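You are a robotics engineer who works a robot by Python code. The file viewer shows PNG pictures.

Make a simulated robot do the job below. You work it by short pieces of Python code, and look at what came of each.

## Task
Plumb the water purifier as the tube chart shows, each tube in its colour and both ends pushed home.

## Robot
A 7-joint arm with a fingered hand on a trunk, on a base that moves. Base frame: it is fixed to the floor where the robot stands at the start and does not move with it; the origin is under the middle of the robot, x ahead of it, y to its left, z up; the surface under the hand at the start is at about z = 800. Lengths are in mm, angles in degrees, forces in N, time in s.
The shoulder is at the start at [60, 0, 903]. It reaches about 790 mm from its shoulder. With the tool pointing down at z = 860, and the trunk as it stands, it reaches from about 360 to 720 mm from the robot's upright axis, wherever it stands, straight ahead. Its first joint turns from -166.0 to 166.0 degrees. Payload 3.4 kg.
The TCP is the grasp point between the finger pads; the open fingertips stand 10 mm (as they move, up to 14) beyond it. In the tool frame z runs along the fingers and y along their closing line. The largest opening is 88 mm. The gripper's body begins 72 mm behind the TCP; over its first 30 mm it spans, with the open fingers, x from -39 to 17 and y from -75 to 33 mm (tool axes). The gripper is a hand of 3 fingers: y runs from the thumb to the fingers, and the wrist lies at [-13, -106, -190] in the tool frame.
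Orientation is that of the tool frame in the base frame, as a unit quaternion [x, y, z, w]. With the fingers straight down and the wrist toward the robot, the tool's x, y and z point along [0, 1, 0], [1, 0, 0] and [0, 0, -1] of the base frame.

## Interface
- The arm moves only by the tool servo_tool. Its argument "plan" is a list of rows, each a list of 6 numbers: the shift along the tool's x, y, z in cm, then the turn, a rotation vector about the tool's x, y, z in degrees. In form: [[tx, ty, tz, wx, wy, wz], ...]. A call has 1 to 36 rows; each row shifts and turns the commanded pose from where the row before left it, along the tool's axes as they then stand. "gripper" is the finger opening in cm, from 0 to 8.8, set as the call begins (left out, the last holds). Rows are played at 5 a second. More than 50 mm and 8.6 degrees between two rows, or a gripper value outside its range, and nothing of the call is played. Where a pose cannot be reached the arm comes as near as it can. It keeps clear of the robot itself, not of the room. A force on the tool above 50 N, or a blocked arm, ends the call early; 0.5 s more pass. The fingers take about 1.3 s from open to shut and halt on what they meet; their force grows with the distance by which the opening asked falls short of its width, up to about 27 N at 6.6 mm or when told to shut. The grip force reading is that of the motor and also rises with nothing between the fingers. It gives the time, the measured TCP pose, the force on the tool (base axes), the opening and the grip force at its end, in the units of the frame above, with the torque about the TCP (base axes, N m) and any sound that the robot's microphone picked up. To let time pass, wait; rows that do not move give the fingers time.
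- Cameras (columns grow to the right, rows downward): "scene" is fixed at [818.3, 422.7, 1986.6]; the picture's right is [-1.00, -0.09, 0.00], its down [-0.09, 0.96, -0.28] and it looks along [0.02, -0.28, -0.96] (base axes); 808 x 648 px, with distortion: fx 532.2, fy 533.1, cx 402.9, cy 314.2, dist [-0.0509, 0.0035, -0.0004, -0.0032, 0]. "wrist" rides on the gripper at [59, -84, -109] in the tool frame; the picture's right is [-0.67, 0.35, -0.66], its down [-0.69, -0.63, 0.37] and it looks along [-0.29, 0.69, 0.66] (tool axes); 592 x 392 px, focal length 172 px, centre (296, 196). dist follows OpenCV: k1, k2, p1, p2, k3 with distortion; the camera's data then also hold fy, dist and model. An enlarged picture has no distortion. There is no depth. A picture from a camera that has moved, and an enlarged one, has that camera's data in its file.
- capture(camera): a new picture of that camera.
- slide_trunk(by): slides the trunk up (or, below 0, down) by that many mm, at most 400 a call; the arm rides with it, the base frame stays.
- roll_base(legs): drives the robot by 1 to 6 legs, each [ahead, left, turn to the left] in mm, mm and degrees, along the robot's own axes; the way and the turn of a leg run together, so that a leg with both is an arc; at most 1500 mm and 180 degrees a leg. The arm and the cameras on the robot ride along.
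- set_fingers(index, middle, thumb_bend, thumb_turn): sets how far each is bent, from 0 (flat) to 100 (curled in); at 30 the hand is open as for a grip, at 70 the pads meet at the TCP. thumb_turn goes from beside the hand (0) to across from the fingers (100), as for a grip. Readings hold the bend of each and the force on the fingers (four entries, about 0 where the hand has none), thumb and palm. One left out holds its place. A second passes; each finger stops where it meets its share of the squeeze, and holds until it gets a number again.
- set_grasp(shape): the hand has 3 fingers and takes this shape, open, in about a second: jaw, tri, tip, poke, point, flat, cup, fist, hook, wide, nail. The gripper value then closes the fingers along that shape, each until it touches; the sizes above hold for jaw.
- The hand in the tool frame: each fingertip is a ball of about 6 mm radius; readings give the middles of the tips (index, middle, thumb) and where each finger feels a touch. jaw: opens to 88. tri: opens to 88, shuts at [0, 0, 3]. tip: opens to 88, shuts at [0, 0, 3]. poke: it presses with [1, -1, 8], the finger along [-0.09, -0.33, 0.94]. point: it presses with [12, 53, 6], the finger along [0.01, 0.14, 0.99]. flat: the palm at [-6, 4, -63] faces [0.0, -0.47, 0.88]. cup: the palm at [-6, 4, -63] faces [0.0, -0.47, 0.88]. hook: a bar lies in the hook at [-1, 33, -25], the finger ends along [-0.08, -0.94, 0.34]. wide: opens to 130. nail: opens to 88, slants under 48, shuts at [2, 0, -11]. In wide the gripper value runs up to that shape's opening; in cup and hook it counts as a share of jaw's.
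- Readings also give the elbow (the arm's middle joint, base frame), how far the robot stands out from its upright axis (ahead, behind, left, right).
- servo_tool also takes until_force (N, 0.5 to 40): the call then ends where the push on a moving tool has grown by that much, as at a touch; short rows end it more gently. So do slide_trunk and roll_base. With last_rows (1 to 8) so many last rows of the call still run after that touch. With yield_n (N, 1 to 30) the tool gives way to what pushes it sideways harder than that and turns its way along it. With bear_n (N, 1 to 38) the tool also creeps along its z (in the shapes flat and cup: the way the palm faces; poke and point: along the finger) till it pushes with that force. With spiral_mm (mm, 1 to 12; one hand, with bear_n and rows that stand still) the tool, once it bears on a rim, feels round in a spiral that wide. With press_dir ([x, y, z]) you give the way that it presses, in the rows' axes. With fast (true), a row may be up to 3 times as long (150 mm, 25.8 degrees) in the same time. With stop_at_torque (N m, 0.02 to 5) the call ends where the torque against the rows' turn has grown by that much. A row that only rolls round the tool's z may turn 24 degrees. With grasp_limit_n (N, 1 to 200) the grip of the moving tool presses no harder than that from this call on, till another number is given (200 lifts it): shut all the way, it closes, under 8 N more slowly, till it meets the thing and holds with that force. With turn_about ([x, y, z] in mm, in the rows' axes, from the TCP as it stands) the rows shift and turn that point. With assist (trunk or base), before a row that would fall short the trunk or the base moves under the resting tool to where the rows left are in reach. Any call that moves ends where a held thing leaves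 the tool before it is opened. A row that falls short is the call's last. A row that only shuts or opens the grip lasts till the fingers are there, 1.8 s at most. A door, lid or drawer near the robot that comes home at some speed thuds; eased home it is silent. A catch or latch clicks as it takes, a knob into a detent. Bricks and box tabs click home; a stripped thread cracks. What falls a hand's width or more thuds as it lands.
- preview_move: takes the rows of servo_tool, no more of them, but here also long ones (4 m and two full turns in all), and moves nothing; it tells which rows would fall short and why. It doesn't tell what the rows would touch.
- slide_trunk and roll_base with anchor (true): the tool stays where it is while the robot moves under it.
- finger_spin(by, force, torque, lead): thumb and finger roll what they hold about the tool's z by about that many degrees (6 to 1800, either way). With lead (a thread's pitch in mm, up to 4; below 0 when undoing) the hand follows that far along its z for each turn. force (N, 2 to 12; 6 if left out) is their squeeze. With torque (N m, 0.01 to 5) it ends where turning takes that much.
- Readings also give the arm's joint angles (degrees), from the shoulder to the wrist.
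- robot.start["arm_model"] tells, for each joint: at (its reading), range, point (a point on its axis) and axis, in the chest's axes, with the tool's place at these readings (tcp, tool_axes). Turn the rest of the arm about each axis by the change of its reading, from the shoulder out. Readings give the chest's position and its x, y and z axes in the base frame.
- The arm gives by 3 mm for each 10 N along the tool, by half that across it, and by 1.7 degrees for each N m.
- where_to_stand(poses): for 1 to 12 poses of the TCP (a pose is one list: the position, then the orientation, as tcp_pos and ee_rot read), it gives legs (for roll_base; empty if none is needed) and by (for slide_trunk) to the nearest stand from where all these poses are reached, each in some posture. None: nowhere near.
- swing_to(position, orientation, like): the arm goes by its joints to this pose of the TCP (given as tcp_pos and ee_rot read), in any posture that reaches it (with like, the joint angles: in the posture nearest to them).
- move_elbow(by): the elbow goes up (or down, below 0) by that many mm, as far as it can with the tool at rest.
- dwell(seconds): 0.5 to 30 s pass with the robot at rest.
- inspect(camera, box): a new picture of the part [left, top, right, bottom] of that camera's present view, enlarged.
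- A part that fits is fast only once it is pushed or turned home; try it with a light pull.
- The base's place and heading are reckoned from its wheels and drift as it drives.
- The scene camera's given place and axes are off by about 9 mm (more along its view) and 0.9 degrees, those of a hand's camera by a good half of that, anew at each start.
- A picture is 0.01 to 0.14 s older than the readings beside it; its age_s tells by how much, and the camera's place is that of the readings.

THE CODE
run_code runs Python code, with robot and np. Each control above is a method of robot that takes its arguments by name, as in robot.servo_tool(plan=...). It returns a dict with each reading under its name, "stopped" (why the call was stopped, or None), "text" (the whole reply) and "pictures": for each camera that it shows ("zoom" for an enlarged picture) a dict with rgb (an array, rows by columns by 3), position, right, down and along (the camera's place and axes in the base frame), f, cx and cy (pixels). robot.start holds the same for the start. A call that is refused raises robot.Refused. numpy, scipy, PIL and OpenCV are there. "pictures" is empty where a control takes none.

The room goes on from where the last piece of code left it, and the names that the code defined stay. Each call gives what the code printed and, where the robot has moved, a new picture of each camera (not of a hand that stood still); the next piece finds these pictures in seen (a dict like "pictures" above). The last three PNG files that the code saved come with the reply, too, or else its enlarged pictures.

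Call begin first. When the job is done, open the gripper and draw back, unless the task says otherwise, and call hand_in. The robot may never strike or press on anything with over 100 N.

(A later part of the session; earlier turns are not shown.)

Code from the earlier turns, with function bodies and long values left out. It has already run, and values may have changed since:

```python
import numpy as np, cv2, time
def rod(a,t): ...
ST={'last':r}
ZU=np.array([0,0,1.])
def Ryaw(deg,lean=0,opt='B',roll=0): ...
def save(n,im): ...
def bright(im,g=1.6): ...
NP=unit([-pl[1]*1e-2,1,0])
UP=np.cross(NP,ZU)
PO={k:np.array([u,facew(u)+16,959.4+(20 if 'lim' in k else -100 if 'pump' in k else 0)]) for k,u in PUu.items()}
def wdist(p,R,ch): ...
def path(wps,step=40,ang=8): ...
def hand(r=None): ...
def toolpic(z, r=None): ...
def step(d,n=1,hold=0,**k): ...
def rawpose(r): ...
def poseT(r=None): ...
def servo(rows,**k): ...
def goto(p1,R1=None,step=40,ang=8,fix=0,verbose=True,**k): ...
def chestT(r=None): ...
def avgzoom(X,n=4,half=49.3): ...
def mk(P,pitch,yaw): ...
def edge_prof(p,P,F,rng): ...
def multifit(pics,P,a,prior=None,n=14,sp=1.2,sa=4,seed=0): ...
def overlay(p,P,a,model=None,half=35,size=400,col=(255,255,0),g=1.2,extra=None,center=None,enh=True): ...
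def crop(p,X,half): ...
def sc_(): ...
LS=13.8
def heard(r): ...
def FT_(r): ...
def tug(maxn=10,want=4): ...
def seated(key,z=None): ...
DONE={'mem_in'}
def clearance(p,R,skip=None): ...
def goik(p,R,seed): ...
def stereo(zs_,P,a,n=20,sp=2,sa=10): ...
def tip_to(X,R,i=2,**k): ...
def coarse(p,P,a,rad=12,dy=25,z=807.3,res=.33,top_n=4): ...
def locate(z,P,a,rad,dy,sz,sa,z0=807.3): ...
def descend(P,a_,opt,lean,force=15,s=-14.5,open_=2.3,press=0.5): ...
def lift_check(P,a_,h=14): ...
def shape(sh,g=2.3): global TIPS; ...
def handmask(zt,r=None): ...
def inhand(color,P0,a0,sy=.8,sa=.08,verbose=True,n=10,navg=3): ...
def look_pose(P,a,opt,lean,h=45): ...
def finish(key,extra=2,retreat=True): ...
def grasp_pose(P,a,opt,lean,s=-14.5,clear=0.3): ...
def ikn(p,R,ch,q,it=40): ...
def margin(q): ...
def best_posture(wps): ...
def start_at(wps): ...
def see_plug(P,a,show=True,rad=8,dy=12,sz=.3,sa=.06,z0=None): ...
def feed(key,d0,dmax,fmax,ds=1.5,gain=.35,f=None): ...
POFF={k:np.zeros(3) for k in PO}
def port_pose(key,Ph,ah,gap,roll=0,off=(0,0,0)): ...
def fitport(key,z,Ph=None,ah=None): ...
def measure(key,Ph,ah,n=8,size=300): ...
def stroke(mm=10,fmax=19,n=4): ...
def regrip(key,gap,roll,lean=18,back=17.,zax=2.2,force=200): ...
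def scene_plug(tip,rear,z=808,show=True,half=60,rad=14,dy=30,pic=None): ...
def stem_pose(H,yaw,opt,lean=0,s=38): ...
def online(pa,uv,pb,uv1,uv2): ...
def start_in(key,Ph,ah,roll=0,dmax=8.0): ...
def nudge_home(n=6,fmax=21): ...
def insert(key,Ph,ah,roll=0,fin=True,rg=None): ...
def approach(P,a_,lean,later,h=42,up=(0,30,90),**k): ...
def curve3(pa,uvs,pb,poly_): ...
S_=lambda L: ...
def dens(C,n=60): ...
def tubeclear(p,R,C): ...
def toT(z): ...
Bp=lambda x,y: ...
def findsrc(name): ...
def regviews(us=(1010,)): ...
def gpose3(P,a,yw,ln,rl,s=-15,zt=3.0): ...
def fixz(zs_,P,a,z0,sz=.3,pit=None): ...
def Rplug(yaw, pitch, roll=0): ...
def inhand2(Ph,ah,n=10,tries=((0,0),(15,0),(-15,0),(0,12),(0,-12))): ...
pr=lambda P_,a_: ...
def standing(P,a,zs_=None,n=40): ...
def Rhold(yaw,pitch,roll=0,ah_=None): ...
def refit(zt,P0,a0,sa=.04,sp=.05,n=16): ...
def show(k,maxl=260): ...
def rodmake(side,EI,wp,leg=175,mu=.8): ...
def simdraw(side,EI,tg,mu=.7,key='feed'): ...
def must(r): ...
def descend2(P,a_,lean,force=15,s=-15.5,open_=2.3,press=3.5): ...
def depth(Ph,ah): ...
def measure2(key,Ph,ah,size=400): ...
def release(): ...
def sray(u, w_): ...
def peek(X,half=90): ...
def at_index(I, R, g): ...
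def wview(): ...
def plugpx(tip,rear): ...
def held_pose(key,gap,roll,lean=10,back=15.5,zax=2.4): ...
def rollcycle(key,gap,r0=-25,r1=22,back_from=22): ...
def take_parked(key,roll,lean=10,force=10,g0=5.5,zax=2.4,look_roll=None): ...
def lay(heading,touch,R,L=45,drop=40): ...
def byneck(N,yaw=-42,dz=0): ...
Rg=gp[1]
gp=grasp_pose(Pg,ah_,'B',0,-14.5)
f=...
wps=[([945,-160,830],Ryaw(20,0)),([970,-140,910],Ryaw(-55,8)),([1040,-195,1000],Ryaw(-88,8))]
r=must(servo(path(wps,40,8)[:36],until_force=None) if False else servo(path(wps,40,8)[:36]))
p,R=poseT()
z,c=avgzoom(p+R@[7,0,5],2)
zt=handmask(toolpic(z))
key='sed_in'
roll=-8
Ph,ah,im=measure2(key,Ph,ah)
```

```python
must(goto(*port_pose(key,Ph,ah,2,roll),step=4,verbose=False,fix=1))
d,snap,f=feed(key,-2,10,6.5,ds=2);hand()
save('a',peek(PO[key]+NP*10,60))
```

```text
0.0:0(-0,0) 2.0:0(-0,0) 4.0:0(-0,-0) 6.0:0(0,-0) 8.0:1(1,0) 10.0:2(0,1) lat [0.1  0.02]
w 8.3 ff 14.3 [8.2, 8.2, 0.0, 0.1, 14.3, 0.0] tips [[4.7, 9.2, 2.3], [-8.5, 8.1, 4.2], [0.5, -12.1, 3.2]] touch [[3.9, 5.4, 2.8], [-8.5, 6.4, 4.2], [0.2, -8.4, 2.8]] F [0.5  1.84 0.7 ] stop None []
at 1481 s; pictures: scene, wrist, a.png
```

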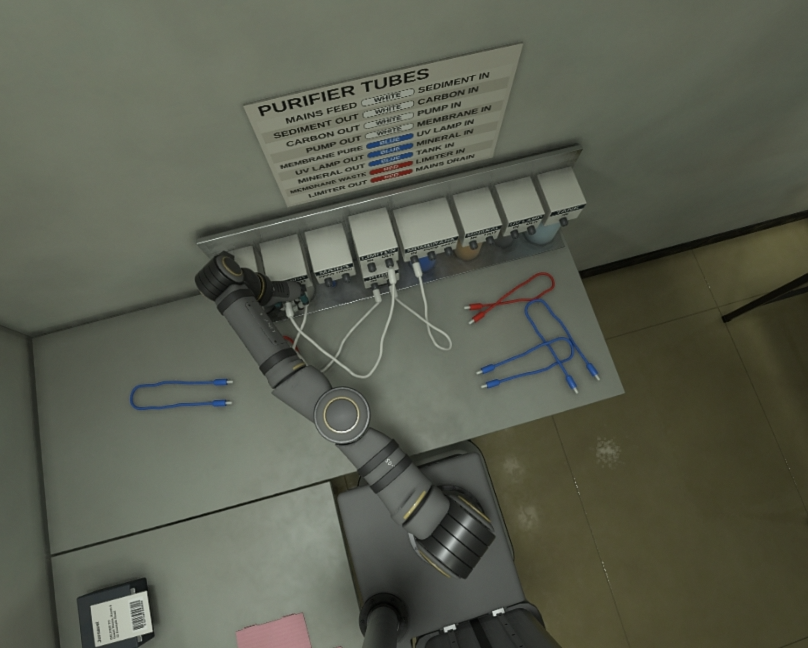

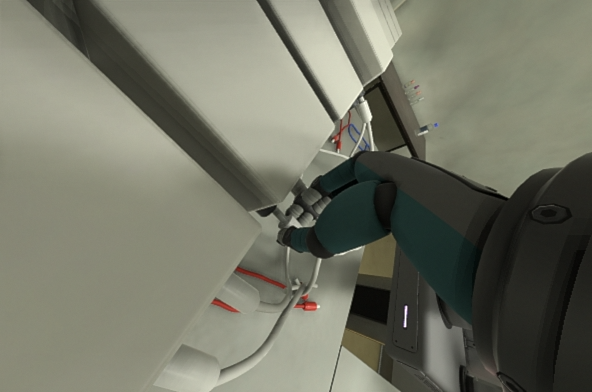

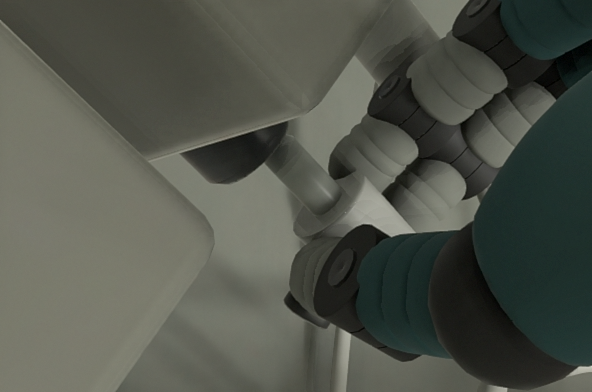

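```python
p,R=poseT();print(p,port_pose(key,Ph,ah,0,roll)[0],rawpose(ST['last'])[0]);print(ST['last']['text'])
print(wdist(p,R,chestT()))
Ph,ah,im=measure2(key,Ph,ah);save('a',im)
```

```text
[1058.07 -284.48  964.48] [1062.03 -286.22  963.18] [1058.09 -284.56  964.94]
time: 1480.5
tcp_pos: [1090.0, 118.1, 964.4]
ee_rot: [0.818, -0.569, 0.007, -0.086]
force: [-0.2, 1.9, 0.7]
wrist_torque: [-0.04, 0.01, 0.01]
gripper_width: 8.3
finger_force: 14.3
shape: jaw
bend: [68.0, 66.0, 65.0, 100.0]
finger forces: [8.2, 8.2, 0.0, 0.1, 14.3, 0.0]
fingertips: [[4.7, 9.2, 2.3], [-8.5, 8.1, 4.2], [0.5, -12.1, 3.2]]
touch: [[3.9, 5.4, 2.8], [-8.5, 6.4, 4.2], [0.2, -8.4, 2.8]]
joint angles: [-34.9, 84.0, -92.3, 14.1, 64.5, 109.8, 104.0]
elbow: [928.4, 347.2, 1137.1]
out of reach, approached as far as the arm can: row 1 (row 1: the arm is stretched; short by 4.0 mm and 0.0 degrees)
joints allow a turn about the tool's z of: [0.0, 0.0]
trunk travel left (down, up): [-580.0, 10.0]
robot x, y, heading: [712.5, 577.4, -68.8]
stands out: [653.0, 272.0, 316.0, 274.0]
chest position: [713.4, 575.5, 1105.5]
chest axes: [[0.3644, -0.9313, 0.0001], [0.9313, 0.3644, -0.0012], [0.001, 0.0006, 1.0]]
574.5355230515825
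refit P [ 6.71 -1.17  4.25] pitch -4.9 yaw 0.3 tip [20.46 -1.1   3.06] y0 -1.6 score 0.74
port [-0.12 -0.29 -0.04] (19, 20) | tip-port u -3.2 gap 1.7 z 0.5 axis [-0.02 -1.   -0.  ] depth [2.1, 1.4, 1.6]
at 1481 s; pictures: a.png
```

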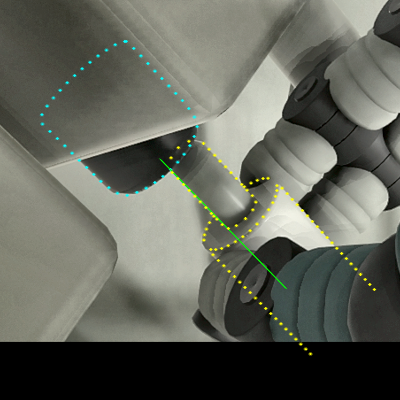

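```python
def pp2(key,Ph,ah,gap,roll,pit):
    p,R=port_pose(key,Ph,ah,gap,roll);tip=p+R@(Ph+ah*LS)
    for s in (1,-1):
        Q=rod(UP,np.radians(pit*s))
        if (Q@R@ah)[2]*pit>=0:break
    R2=Q@R;return tip-R2@(Ph+ah*LS),R2
C=chestT()
for rl in (-8,-14,-20):
    for pit in (0,3,5):
        x=pp2(key,Ph,ah,-9,rl,pit);print(rl,pit,round(wdist(*x,C)),clearance(*x)[:2])
for rl in (-8,-14):
    x=held_pose(key,0,rl,lean=12,back=14.5)[0];print('held',rl,round(wdist(*x,C)),clearance(*x)[:2])
```

```text
-8 0 585 [(3.4, 'block1005', 4), (4.7, 'sed_out', 0)]
-8 3 576 [(4.3, 'sed_out', 0), (4.5, 'sed_out', 1)]
-8 5 569 [(4.1, 'sed_out', 0), (4.1, 'sed_out', 1)]
-14 0 576 [(2.9, 'sed_out', 0), (3.3, 'sed_out', 1)]
-14 3 566 [(2.6, 'sed_out', 0), (2.7, 'sed_out', 1)]
-14 5 559 [(2.3, 'sed_out', 1), (2.5, 'sed_out', 0)]
-20 0 567 [(1.5, 'sed_out', 0), (1.6, 'sed_out', 1)]
-20 3 556 [(1.2, 'sed_out', 1), (1.3, 'sed_out', 0)]
-20 5 549 [(0.9, 'sed_out', 1), (1.2, 'sed_out', 0)]
held -8 536 [(4.3, 'sed_out', 1), (4.8, 'sed_out', 0)]
held -14 526 [(3.2, 'sed_out', 0), (3.3, 'sed_out', 1)]
at 1481 s; pictures: none, as the robot has not moved
```

```python
roll=-14
must(goto(*pp2(key,Ph,ah,7,roll,4),step=4,ang=3,verbose=False,fix=1))
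Ph,ah,im=measure2(key,Ph,ah);save('a',im)
must(goto(*pp2(key,Ph,ah,2,roll,4),step=4,verbose=False,fix=1))
d,snap,f=feed(key,-2,10,6.5,ds=2);hand();print([l for l in ST['last']['text'].split('\n') if 'reach' in l])
save('b',peek(PO[key]+NP*10,60))
```

```text
refit P [ 6.98 -1.71  3.73] pitch -4.6 yaw -0.7 tip [20.73 -1.87  2.61] y0 -1.6 score 0.82
port [0.16 1.07 0.19] (22, 26) | tip-port u 0.1 gap 5.0 z 0.3 axis [-0.   -1.    0.07] depth [1.6, 1.0, 1.1]
0.0:4(2,1) lat [0. 0.]
w 7.8 ff 14.1 [7.9, 10.9, 0.0, 0.0, 14.5, 0.1] tips [[4.7, 9.2, 2.3], [-9.4, 8.5, 4.3], [0.5, -12.1, 3.2]] touch [[3.6, 5.6, 3.3], [-8.9, 5.8, 4.6], [0.5, -9.0, 3.6]] F [1.17 3.3  1.7 ] stop None []
[]
at 1486 s; pictures: scene, wrist, a.png, b.png
```

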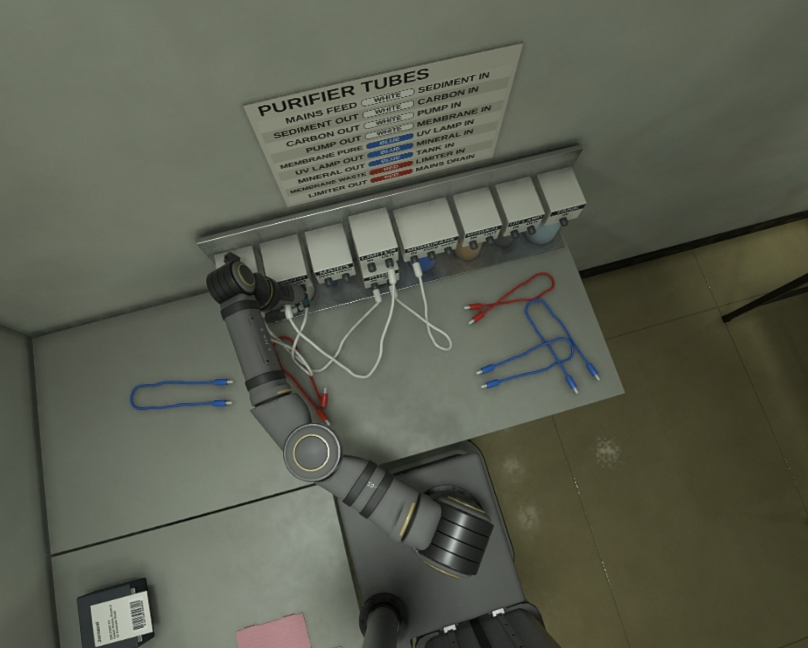

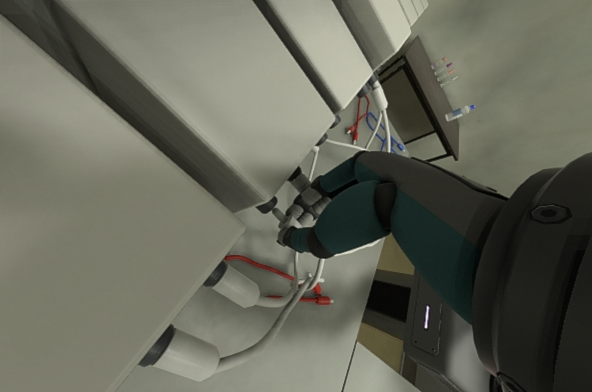

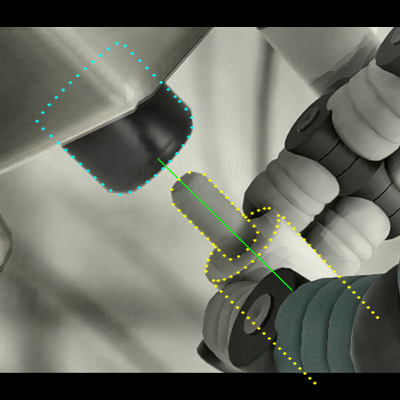

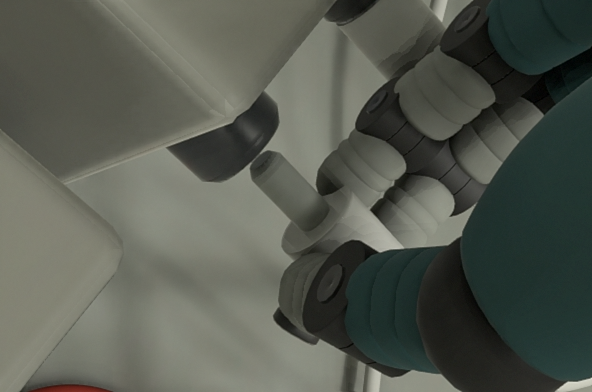

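```python
roll=-6
must(step(NP*4,1,1));print(wdist(*pp2(key,Ph,ah,-8,roll,7),C))
must(goto(*pp2(key,Ph,ah,5,roll,7),step=4,ang=3,verbose=False,fix=1))
Ph,ah,im=measure2(key,Ph,ah);save('a',im);hand()
must(goto(*pp2(key,Ph,ah,2,roll,7),step=4,verbose=False,fix=1))
d,snap,f=feed(key,-2,9,6.5,ds=2);hand();print([l for l in ST['last']['text'].split('\n') if 'reach' in l])
save('b',peek(PO[key]+NP*10,60))
```

```text
564.7582201640923
refit P [ 7.57 -1.02  4.01] pitch -4.4 yaw 1.3 tip [21.33 -0.7   2.96] y0 -1.2 score 0.80
port [-0.12  0.33  0.15] (31, 37) | tip-port u -0.9 gap 5.0 z -0.3 axis [-0.05 -0.99  0.11] depth [1.9, 1.6, 1.5]
w 7.7 ff 14.0 [8.7, 5.4, 0.1, 0.1, 14.1, 0.0] tips [[4.7, 9.2, 2.3], [-7.4, 9.7, 3.5], [0.6, -11.8, 3.0]] touch [[4.1, 6.1, 3.5], [-7.7, 6.6, 4.3], [1.1, -9.3, 3.2]] F [ 0.52 -0.31 -0.2 ] stop None []
0.0:0(-0,0) 2.0:1(0,0) 4.0:2(0,1) 6.0:4(1,0) 8.0:7(0,0) lat [0.29 0.2 ]
w 7.8 ff 13.9 [8.5, 9.3, 0.0, 0.0, 14.8, 0.0] tips [[4.4, 9.6, 3.5], [-8.8, 10.4, 3.5], [-1.3, -11.7, 2.6]] touch [[5.1, 6.7, 3.0], [-8.3, 6.2, 3.6], [-0.6, -7.9, 3.2]] F [ 0.2   7.75 -0.6 ] stop None []
[]
at 1496 s; pictures: scene, wrist, a.png, b.png
```

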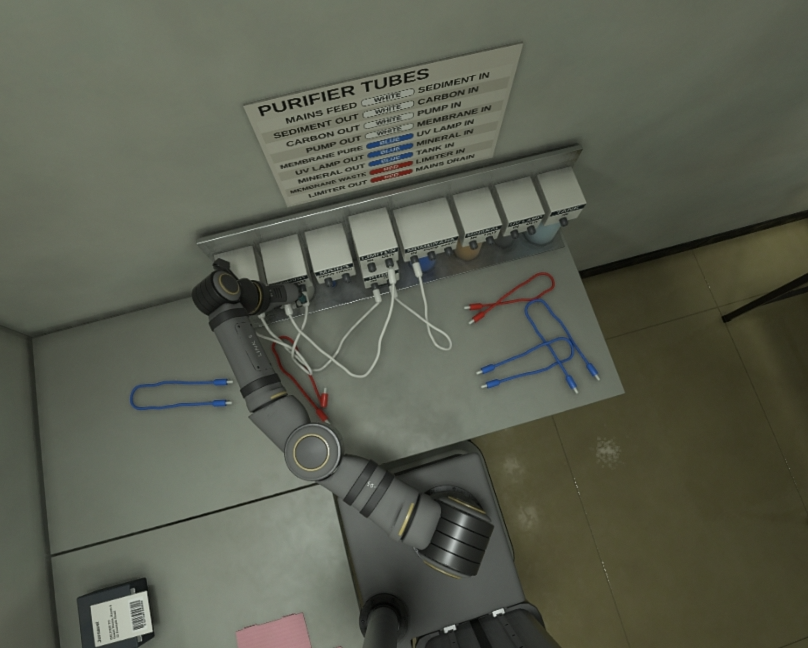

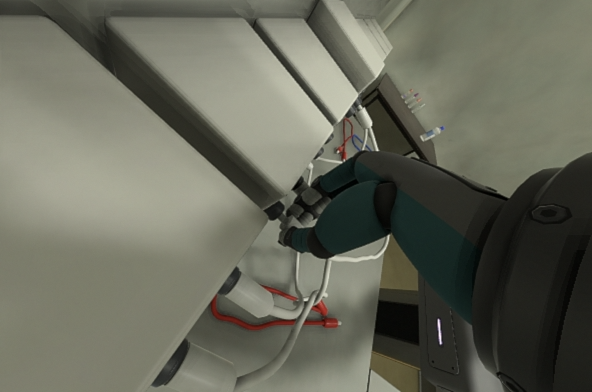

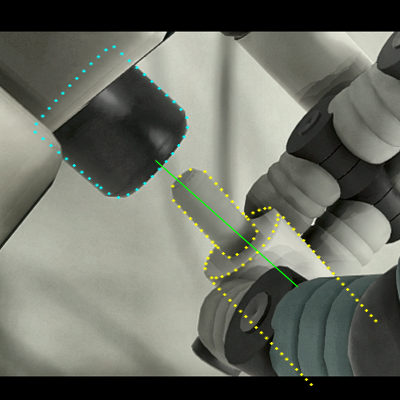

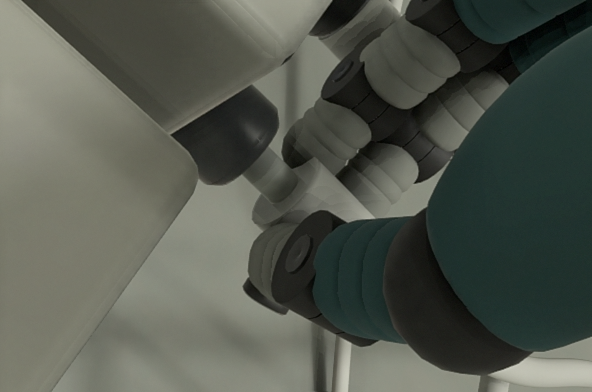

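```python
r=step(NP*2.2,1,2);hand()
p,R=poseT();z,c=avgzoom(PO[key]+NP*10,2);zt=handmask(toolpic(dict(z)));z['mask']=zt['mask']
X=PO[key]+POFF[key];pr=lambda P_,a_:np.r_[(a_+NP)/.1,((P_+a_*LS)[2]-X[2])/.5,(P_+a_*LS-X)@UP/1]
o=multifit([crop(z,X+NP*14,60)],X+NP*9,-NP,pr,n=12,sp=1.5,sa=3);e=o[0]-X;print(e@UP,e@NP,e[2],o[1],o[2]);print('in hand',R.T@(o[0]-p),R.T@o[1])
save('a',overlay(z,o[0],o[1],size=500)[0]);save('b',bright(z['rgb'],1.5))
```

```text
w 7.8 ff 13.9 [8.7, 7.1, 0.1, 0.1, 14.5, 0.0] tips [[4.4, 9.6, 3.5], [-7.4, 10.8, 4.3], [-0.5, -11.5, 2.7]] touch [[3.5, 6.2, 3.2], [-8.1, 6.0, 4.2], [-1.9, -7.9, 2.8]] F [-0.54  1.92 -1.1 ] stop None []
0.6046718505779899 9.07318496879788 -0.11650567301046522 [-0.05 -1.    0.  ] 0.47334523051573124
in hand [ 6.57 -1.91  3.32] [1.   0.07 0.04]
at 1497 s; pictures: scene, wrist, a.png, b.png
```

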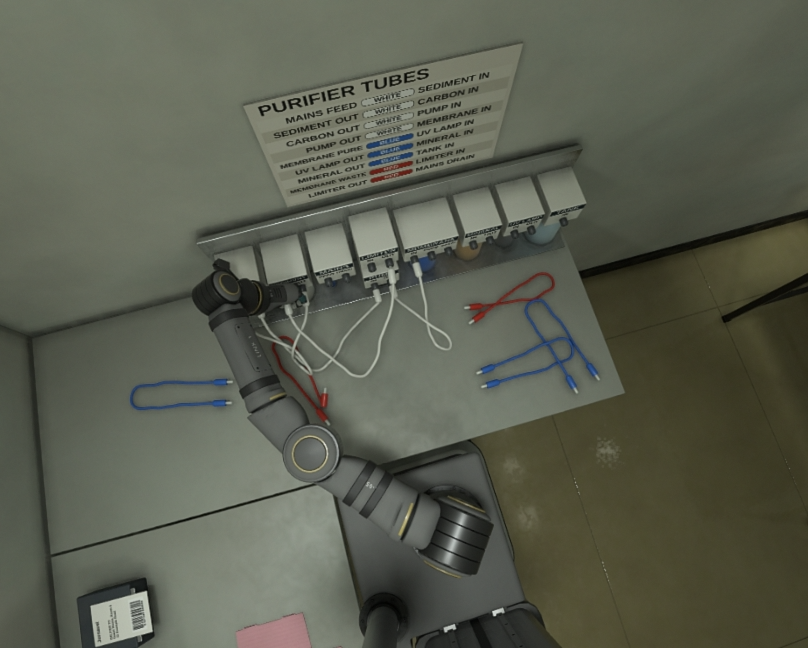

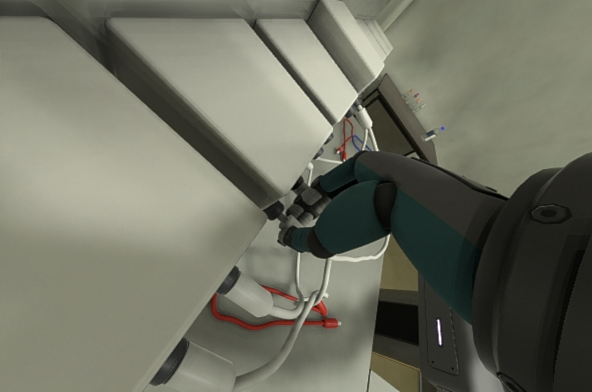

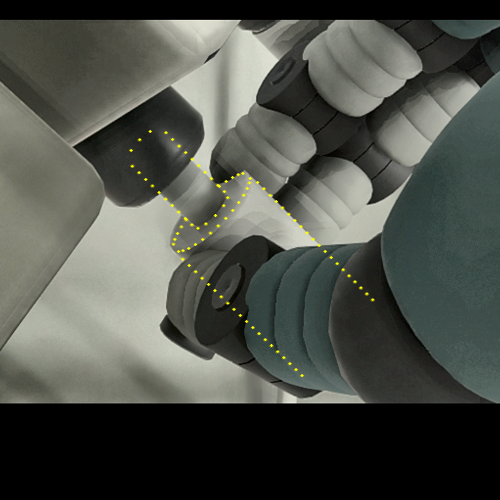

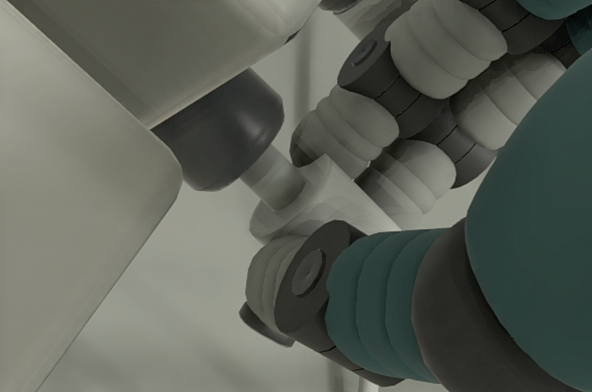

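```python
for i in range(4):
    r=step(-NP*1.5+UP*.25,1,2,grasp_limit_n=18);f=FT_(r);print(f,r['finger forces'],heard(r),[l for l in r['text'].split('\n') if 'reach' in l])
    if f[1]>11:break
r=step(NP*max(0,f[1]-1.5)*.38,1,2);hand()
def gapfit(key,g0=7):
    p,R=poseT();z,c=avgzoom(PO[key]+NP*10,2);zt=handmask(toolpic(dict(z)));z['mask']=zt['mask']
    X=PO[key]+POFF[key];pr=lambda P_,a_:np.r_[(a_+NP)/.1,((P_+a_*LS)[2]-X[2])/.5,(P_+a_*LS-X)@UP/1]
    o=multifit([crop(z,X+NP*14,60)],X+NP*g0,-NP,pr,n=12,sp=1.5,sa=3);e=o[0]-X;print('u %.1f gap %.1f z %.1f'%(e@UP,e@NP,e[2]),o[1],round(o[2],2),'in hand',R.T@(o[0]-p),R.T@o[1])
    return e@NP,overlay(z,o[0],o[1],size=400)[0],z
g,im,z=gapfit(key);save('a',im);save('b',bright(z['rgb'],1.5))
```

```text
[-1.19  4.87  0.06] [10.9, 8.5, 0.0, 0.1, 17.5, 0.0] [] []
[-0.87  5.58  2.03] [11.1, 9.5, 0.0, 0.0, 17.6, 0.0] [] []
[-2.96  8.2   1.39] [12.0, 9.2, 0.1, 0.1, 17.3, 0.0] [] []
[-2.05  9.01  0.82] [12.6, 8.1, 0.0, 0.1, 17.7, 0.1] [] []
w 7.0 ff 17.5 [13.4, 7.6, 0.0, 0.1, 17.6, 0.0] tips [[1.2, 10.2, 2.2], [-9.2, 9.3, 3.6], [0.3, -11.5, 3.3]] touch [[1.5, 7.3, 4.1], [-8.0, 5.8, 4.3], [-1.0, -8.0, 3.0]] F [-2.49  3.   -0.3 ] stop None []
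u -0.2 gap 7.2 z -1.0 [-0.04 -1.    0.06] 0.45 in hand [ 5.53 -0.53  4.19] [ 1.    0.05 -0.01]
at 1501 s; pictures: scene, wrist, a.png, b.png
```

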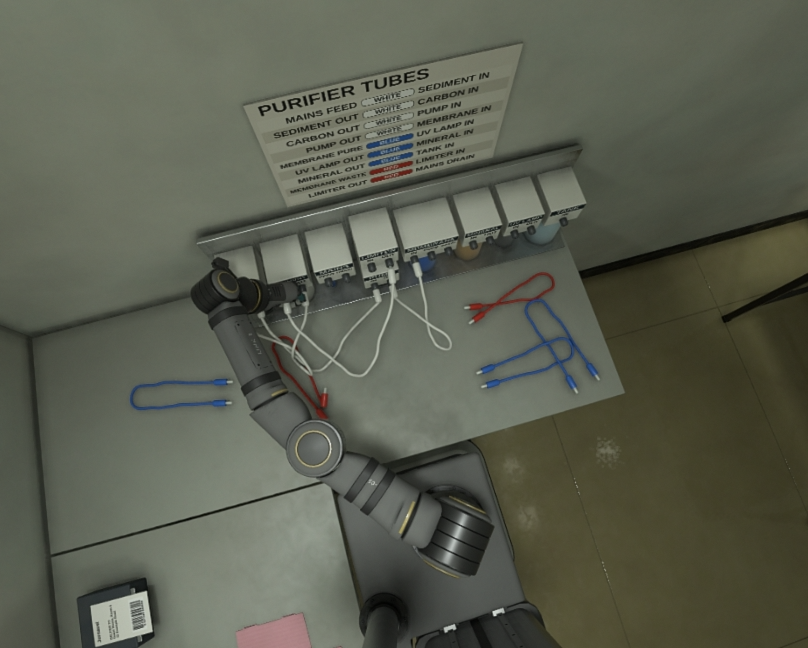

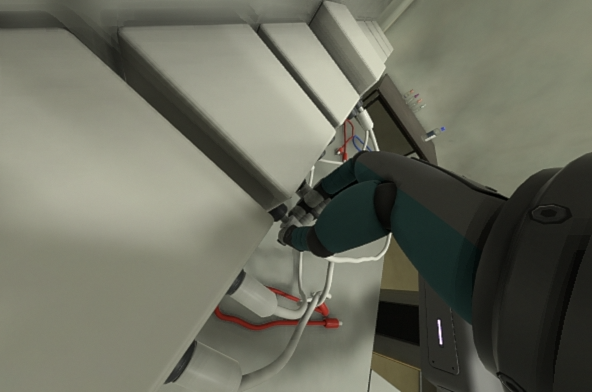

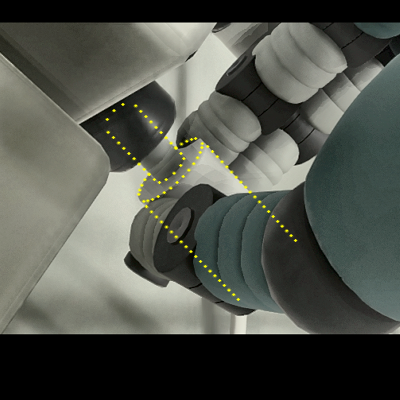

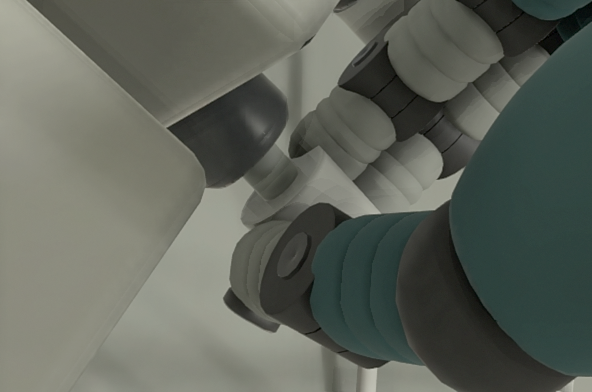

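```python
roll=2
x=held_pose(key,0,roll,lean=12,back=16)[0];print(wdist(*x,C),clearance(*x))
im=regrip(key,6.5,roll,lean=12,back=15,zax=2,force=22);save('a',im)
g,im,z=gapfit(key,6.5);save('b',im)
```

```text
550.8657188155526 [(6.9, 'sed_out', 1), (8.1, 'sed_out', 0), (13.7, 'sed_in', 6)]
w 11.0 ff 22.1 [12.7, 6.7, 0.1, 0.0, 19.6, 0.0] tips [[2.4, 9.4, 3.2], [-8.6, 9.9, 2.6], [-0.2, -11.3, 1.7]] touch [[3.6, 5.7, 2.6], [-7.3, 6.6, 0.9], [-0.7, -8.2, 1.7]] F [ 0.61 -1.2  -0.3 ] stop None []
u 0.1 gap 8.2 z 0.8 [ 0.   -1.   -0.01] 0.59 in hand [13.15 -0.59  3.98] [ 0.98 -0.02  0.22]
at 1508 s; pictures: scene, wrist, a.png, b.png
```

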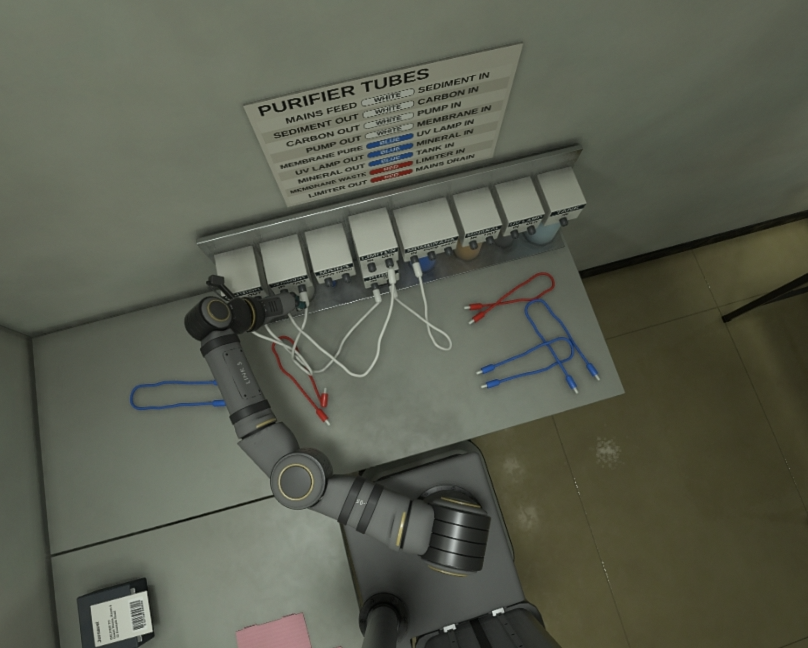

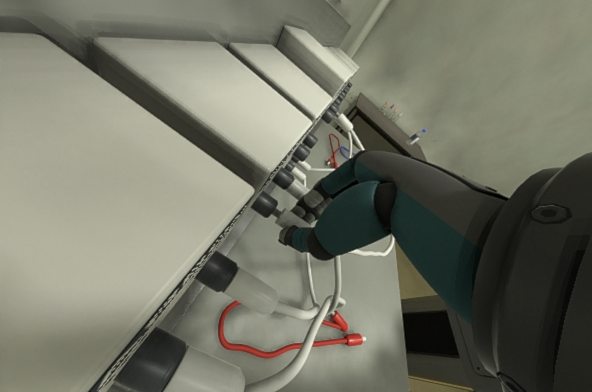

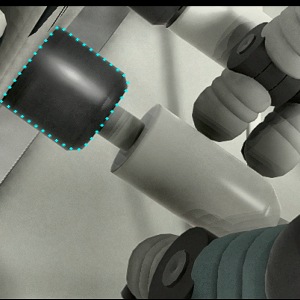

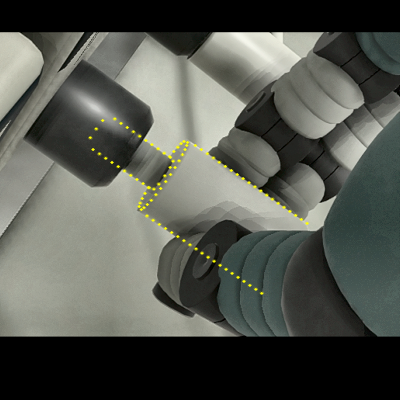

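```python
sn=stroke(14,18)
if not sn: sn=nudge_home()
hand();print(sn)
save('a',peek(PO[key]+NP*10,60))
```

```text
stroke [0.04 9.68 0.3 ] [ 0.46  8.58 -0.63] [] False
   [ 0.17 10.47 -0.02] []   [ 0.17 12.82  0.14] []   [-1.16 15.39  0.15] []   [-0.73 16.78  0.22] []   [-2.1  17.78 -0.01] []   [-0.64 18.82  0.07] []
w 9.8 ff 22.4 [14.2, 8.4, 0.1, 0.1, 19.6, 0.0] tips [[1.1, 9.6, 2.0], [-9.7, 9.7, 3.0], [-7.8, -10.3, 0.7]] touch [[0.0, 7.3, 1.6], [-7.9, 6.6, 1.2], [-8.2, -6.6, -0.1]] F [ 0.34 18.41 -0.2 ] stop None []
False
at 1515 s; pictures: scene, wrist, a.png
```

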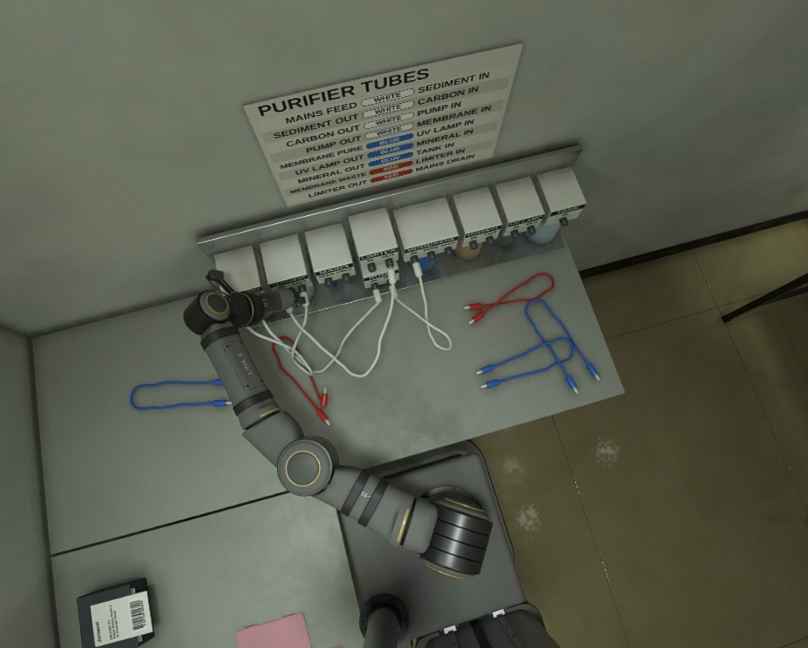

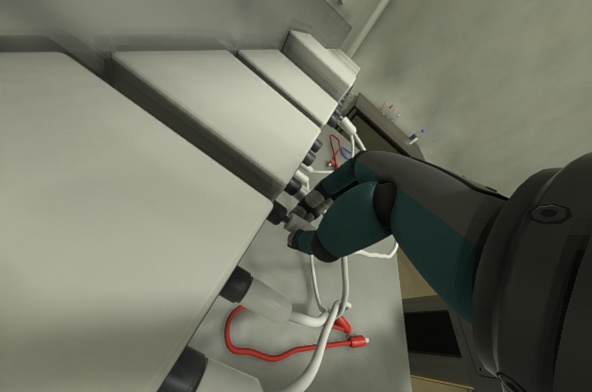

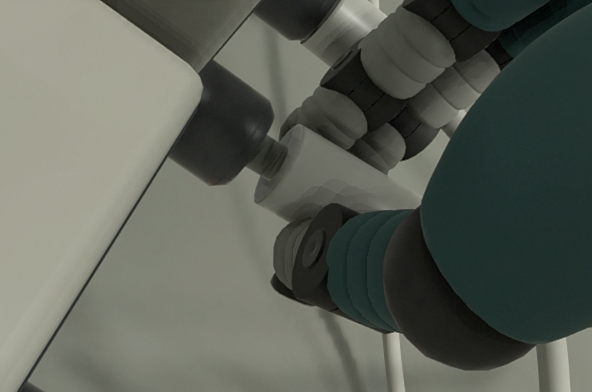

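```python
r=step(NP*8,4,2);hand()
g,im,z=gapfit(key,5.5);save('a',im);save('b',bright(z['rgb'],1.6))
```

```text
w 9.9 ff 21.9 [14.7, 7.1, 0.0, 0.0, 20.3, 0.0] tips [[1.1, 8.7, 1.6], [-9.7, 9.7, 3.0], [-6.0, -10.2, 1.3]] touch [[0.6, 7.2, 2.1], [-7.4, 7.2, 2.4], [-5.6, -7.0, -0.1]] F [ 1.53  3.7  -0.6 ] stop None []
u -0.9 gap 5.5 z 0.4 [ 0.08 -1.   -0.01] 0.56 in hand [ 7.45 -1.74  1.41] [ 0.97 -0.09  0.22]
at 1516 s; pictures: scene, wrist, a.png, b.png
```

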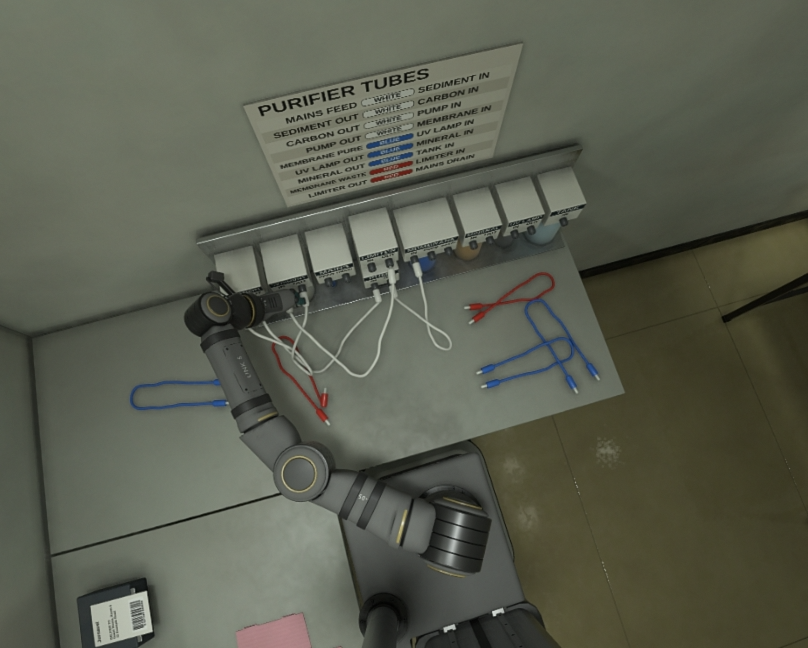

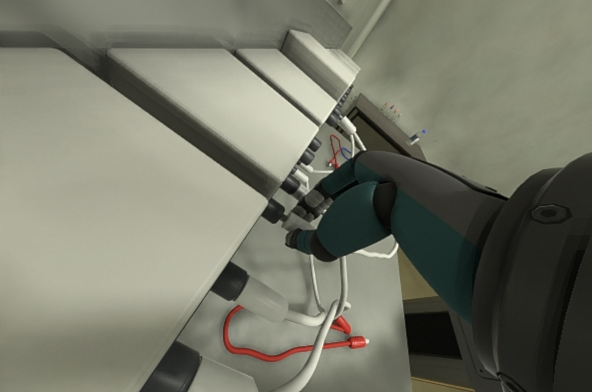

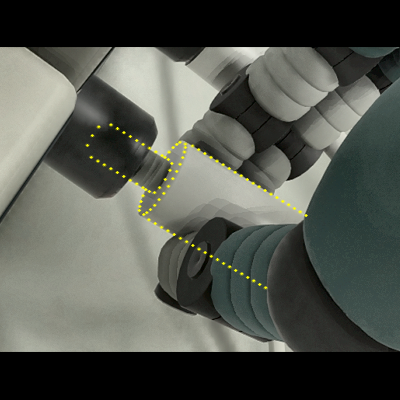

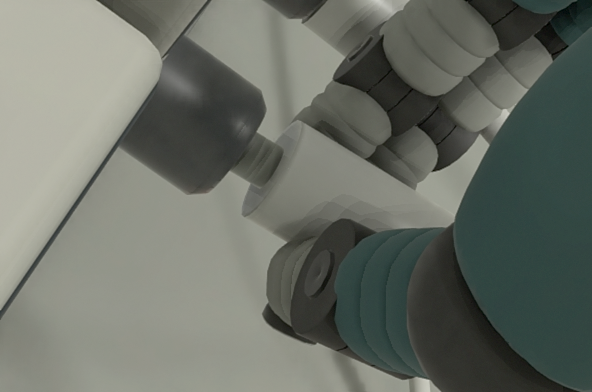

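```python
r=step(NP*1.5,1,1)
im=regrip(key,5.3,roll,lean=12,back=15,zax=2.5,force=25);save('a',im)
g,im,z=gapfit(key,5.5);save('b',im)
```

```text
w 9.8 ff 25.5 [16.4, 6.9, 0.0, 0.1, 22.2, 0.0] tips [[5.1, 10.9, 4.0], [-8.0, 11.2, 3.1], [0.6, -10.0, 2.1]] touch [[5.4, 8.3, 3.3], [-7.4, 8.2, 1.1], [0.1, -6.8, 2.4]] F [-1.46  1.21  0.1 ] stop None []
u -0.6 gap 5.9 z 0.1 [ 0.04 -1.   -0.01] 0.59 in hand [14.18  0.24  5.34] [ 0.98 -0.06  0.21]
at 1524 s; pictures: scene, wrist, a.png, b.png
```

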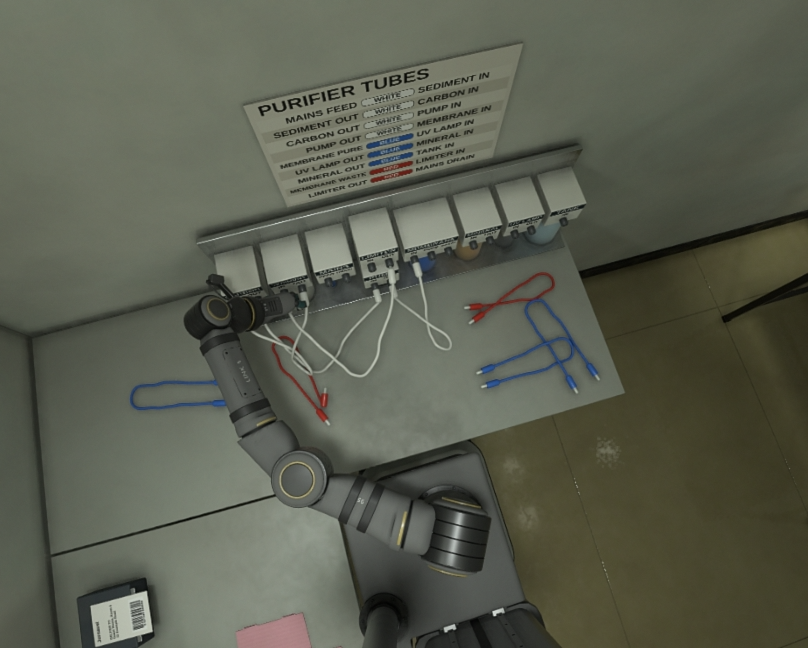

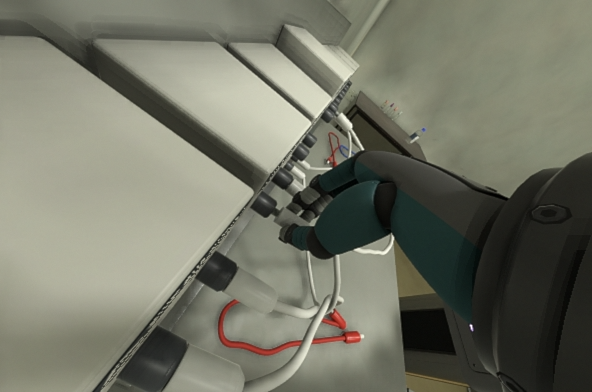

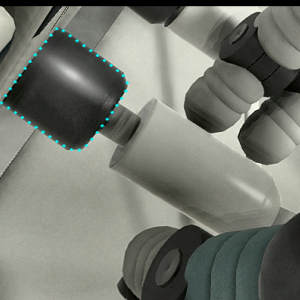

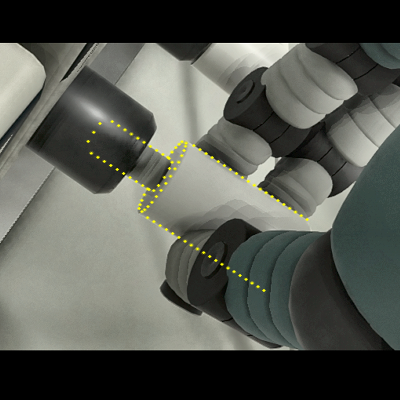

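```python
def wiggle_home(f0=13,n=10,amp=1.0,fmax=20):
    r=step(-NP*12,4,0,until_force=f0);r2=servo([[0]*6]*2);f=FT_(r2);print('push',f,heard(r),heard(r2))
    if any('snap' in x for x in heard(r)+heard(r2)):return True
    seq=[UP,ZU,-UP,-ZU];last=np.zeros(3)
    for i in range(n):
        off=seq[i%4]*amp;tgt=min(f0+1+i,fmax)
        r=step(-NP*np.clip((tgt-f[1])*.45,0,2)+off-last,1,2);last=off;f=FT_(r);print('  ',i,f,heard(r),np.round(np.array(r['fingertips'])[:,0],1))
        if any('snap' in x for x in heard(r)):
            step(-last,1,1);return True
    step(-last,1,1);return False
sn=wiggle_home();hand();print(sn);save('a',peek(PO[key]+NP*10,60))
```

```text
push [-0.73  5.77  0.13] [] []
   0 [-2.92 10.61  0.01] [] [ 5.3 -8.8 -0.2]
   1 [-2.74 14.49 -0.88] [] [ 5.4 -8.8 -1.1]
   2 [-1.32 15.34 -0.33] [] [ 5.4 -8.8 -0.8]
   3 [-0.83 13.54  0.1 ] [] [ 3.9 -8.8 -0.8]
   4 [-0.92 10.72  0.04] ['heard: snap'] [ 3.9 -8.4 -0.7]
w 8.9 ff 24.7 [17.6, 6.0, 0.0, 0.0, 24.4, 0.0] tips [[3.9, 9.8, 3.2], [-8.4, 9.8, 3.5], [-0.7, -10.7, 1.9]] touch [[4.4, 6.3, 3.3], [-8.6, 7.2, 1.5], [0.3, -7.6, 1.7]] F [1.03 9.35 0.  ] stop None []
True
at 1531 s; pictures: scene, wrist, a.png
```

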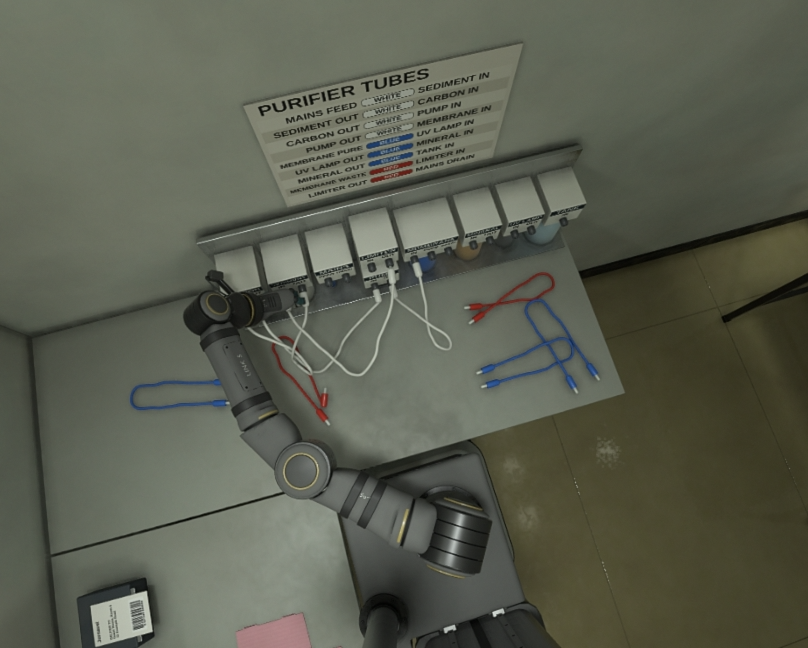

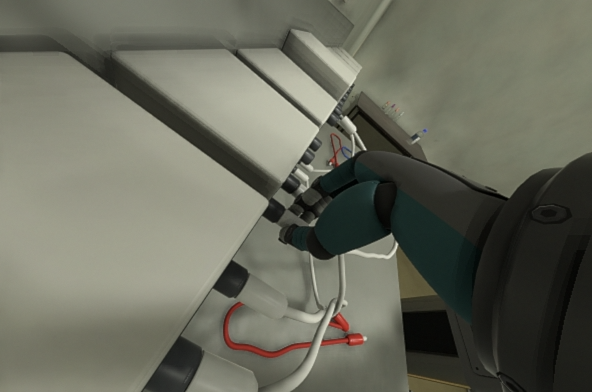

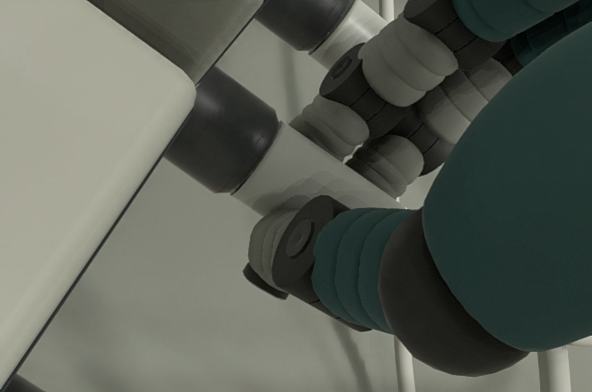

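```python
ok=finish(key,extra=2);print(DONE)
save('a',peek(PO[key]+NP*10,70))
```

```text
press/pull [12.4, 13.5, '|', 4.6, 2.4, -0.3, -4.0, '|', 2.2] FAST []
{'pump_out', 'carbon_in', 'sed_in', 'mem_in', 'carbon_out', 'sed_out', 'pump_in'}
at 1542 s; pictures: scene, wrist, a.png
```

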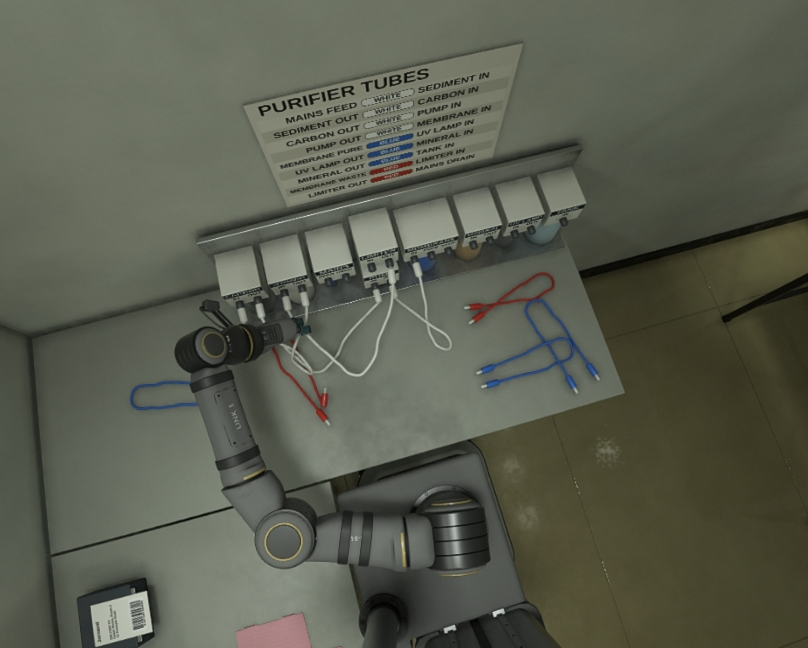

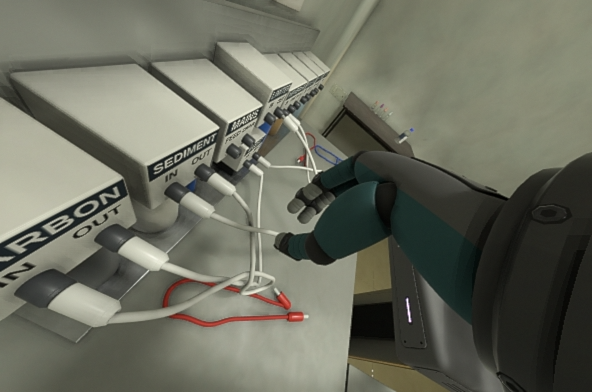

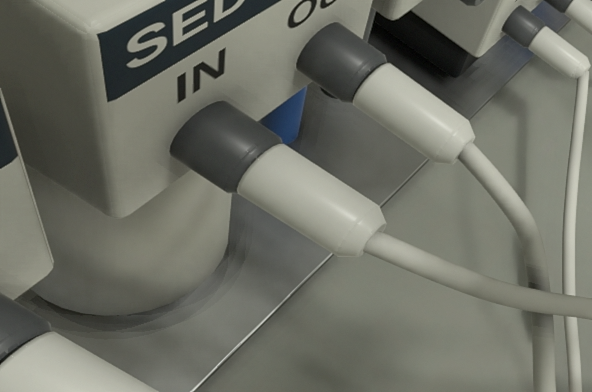

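```python
C=chestT()
for k in ('lim_out','feed'):
    for rl in (-15,-5,5):
        x=held_pose(k,0,rl)[0];print(k,rl,round(wdist(*x,C)),clearance(*x))
DONE.add('feed')
for rl in (-25,-15,-5,5):
    x=held_pose('drain',0,rl)[0];print('drain',rl,round(wdist(*x,C)),clearance(*x))
DONE.discard('feed')
```

```text
lim_out -15 468 [(8.5, 'lim_out', 0), (12.4, 'lim_out', 6), (18.4, 'block684', 2)]
lim_out -5 469 [(8.5, 'lim_out', 0), (12.5, 'lim_out', 6), (18.5, 'lim_out', 1)]
lim_out 5 472 [(8.5, 'lim_out', 0), (11.0, 'lim_in', 6), (16.2, 'lim_in', 7)]
feed -15 491 [(6.4, 'drain', 0), (10.3, 'drain', 2), (12.2, 'feed', 6)]
feed -5 502 [(8.6, 'drain', 0), (12.1, 'feed', 6), (15.8, 'drain', 2)]
feed 5 514 [(8.7, 'feed', 0), (12.0, 'feed', 6), (17.5, 'sed_out', 7)]
drain -25 472 [(7.5, 'lim_in', 2), (8.4, 'lim_in', 4), (8.7, 'drain', 0)]
drain -15 479 [(8.7, 'drain', 0), (10.0, 'lim_in', 2), (10.7, 'feed', 6)]
drain -5 488 [(7.1, 'feed', 6), (8.7, 'drain', 0), (13.4, 'feed', 7)]
drain 5 498 [(3.8, 'feed', 6), (7.1, 'feed', 7), (8.7, 'drain', 0)]
at 1542 s; pictures: none, as the robot has not moved
```

```python
(pa,Ra),Pd,ad=held_pose('lim_out',5.5,-5)
p,R=poseT();must(servo(path([(p+[0,0,35],R),(pa+[0,55,75],Ra)],35,8)))
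gap,Ph,ah,im=take_parked('lim_out',-5,lean=8,force=15,zax=2.0);save('a',im);print(gap)
g,im,z=gapfit('lim_out',gap);save('b',im)
```

```text
parked: u 1.0 gap 7.7 z -0.6 [-0.13 -0.99  0.08] score 0.61
w 7.3 ff 15.1 [10.5, 4.2, 0.0, 0.0, 14.0, 0.0] tips [[5.4, 8.6, 4.1], [-9.7, 7.8, 3.3], [0.3, -12.3, 2.7]] touch [[7.1, 5.1, 4.0], [-8.6, 3.9, 2.4], [-0.2, -10.0, 3.6]] F [-0.73  0.07  0.4 ] stop None []
7.7018171292449775
u 0.6 gap 6.9 z -1.6 [-0.1  -0.99  0.07] 0.61 in hand [13.83 -1.33  5.79] [1.   0.07 0.06]
at 1551 s; pictures: scene, wrist, a.png, b.png
```

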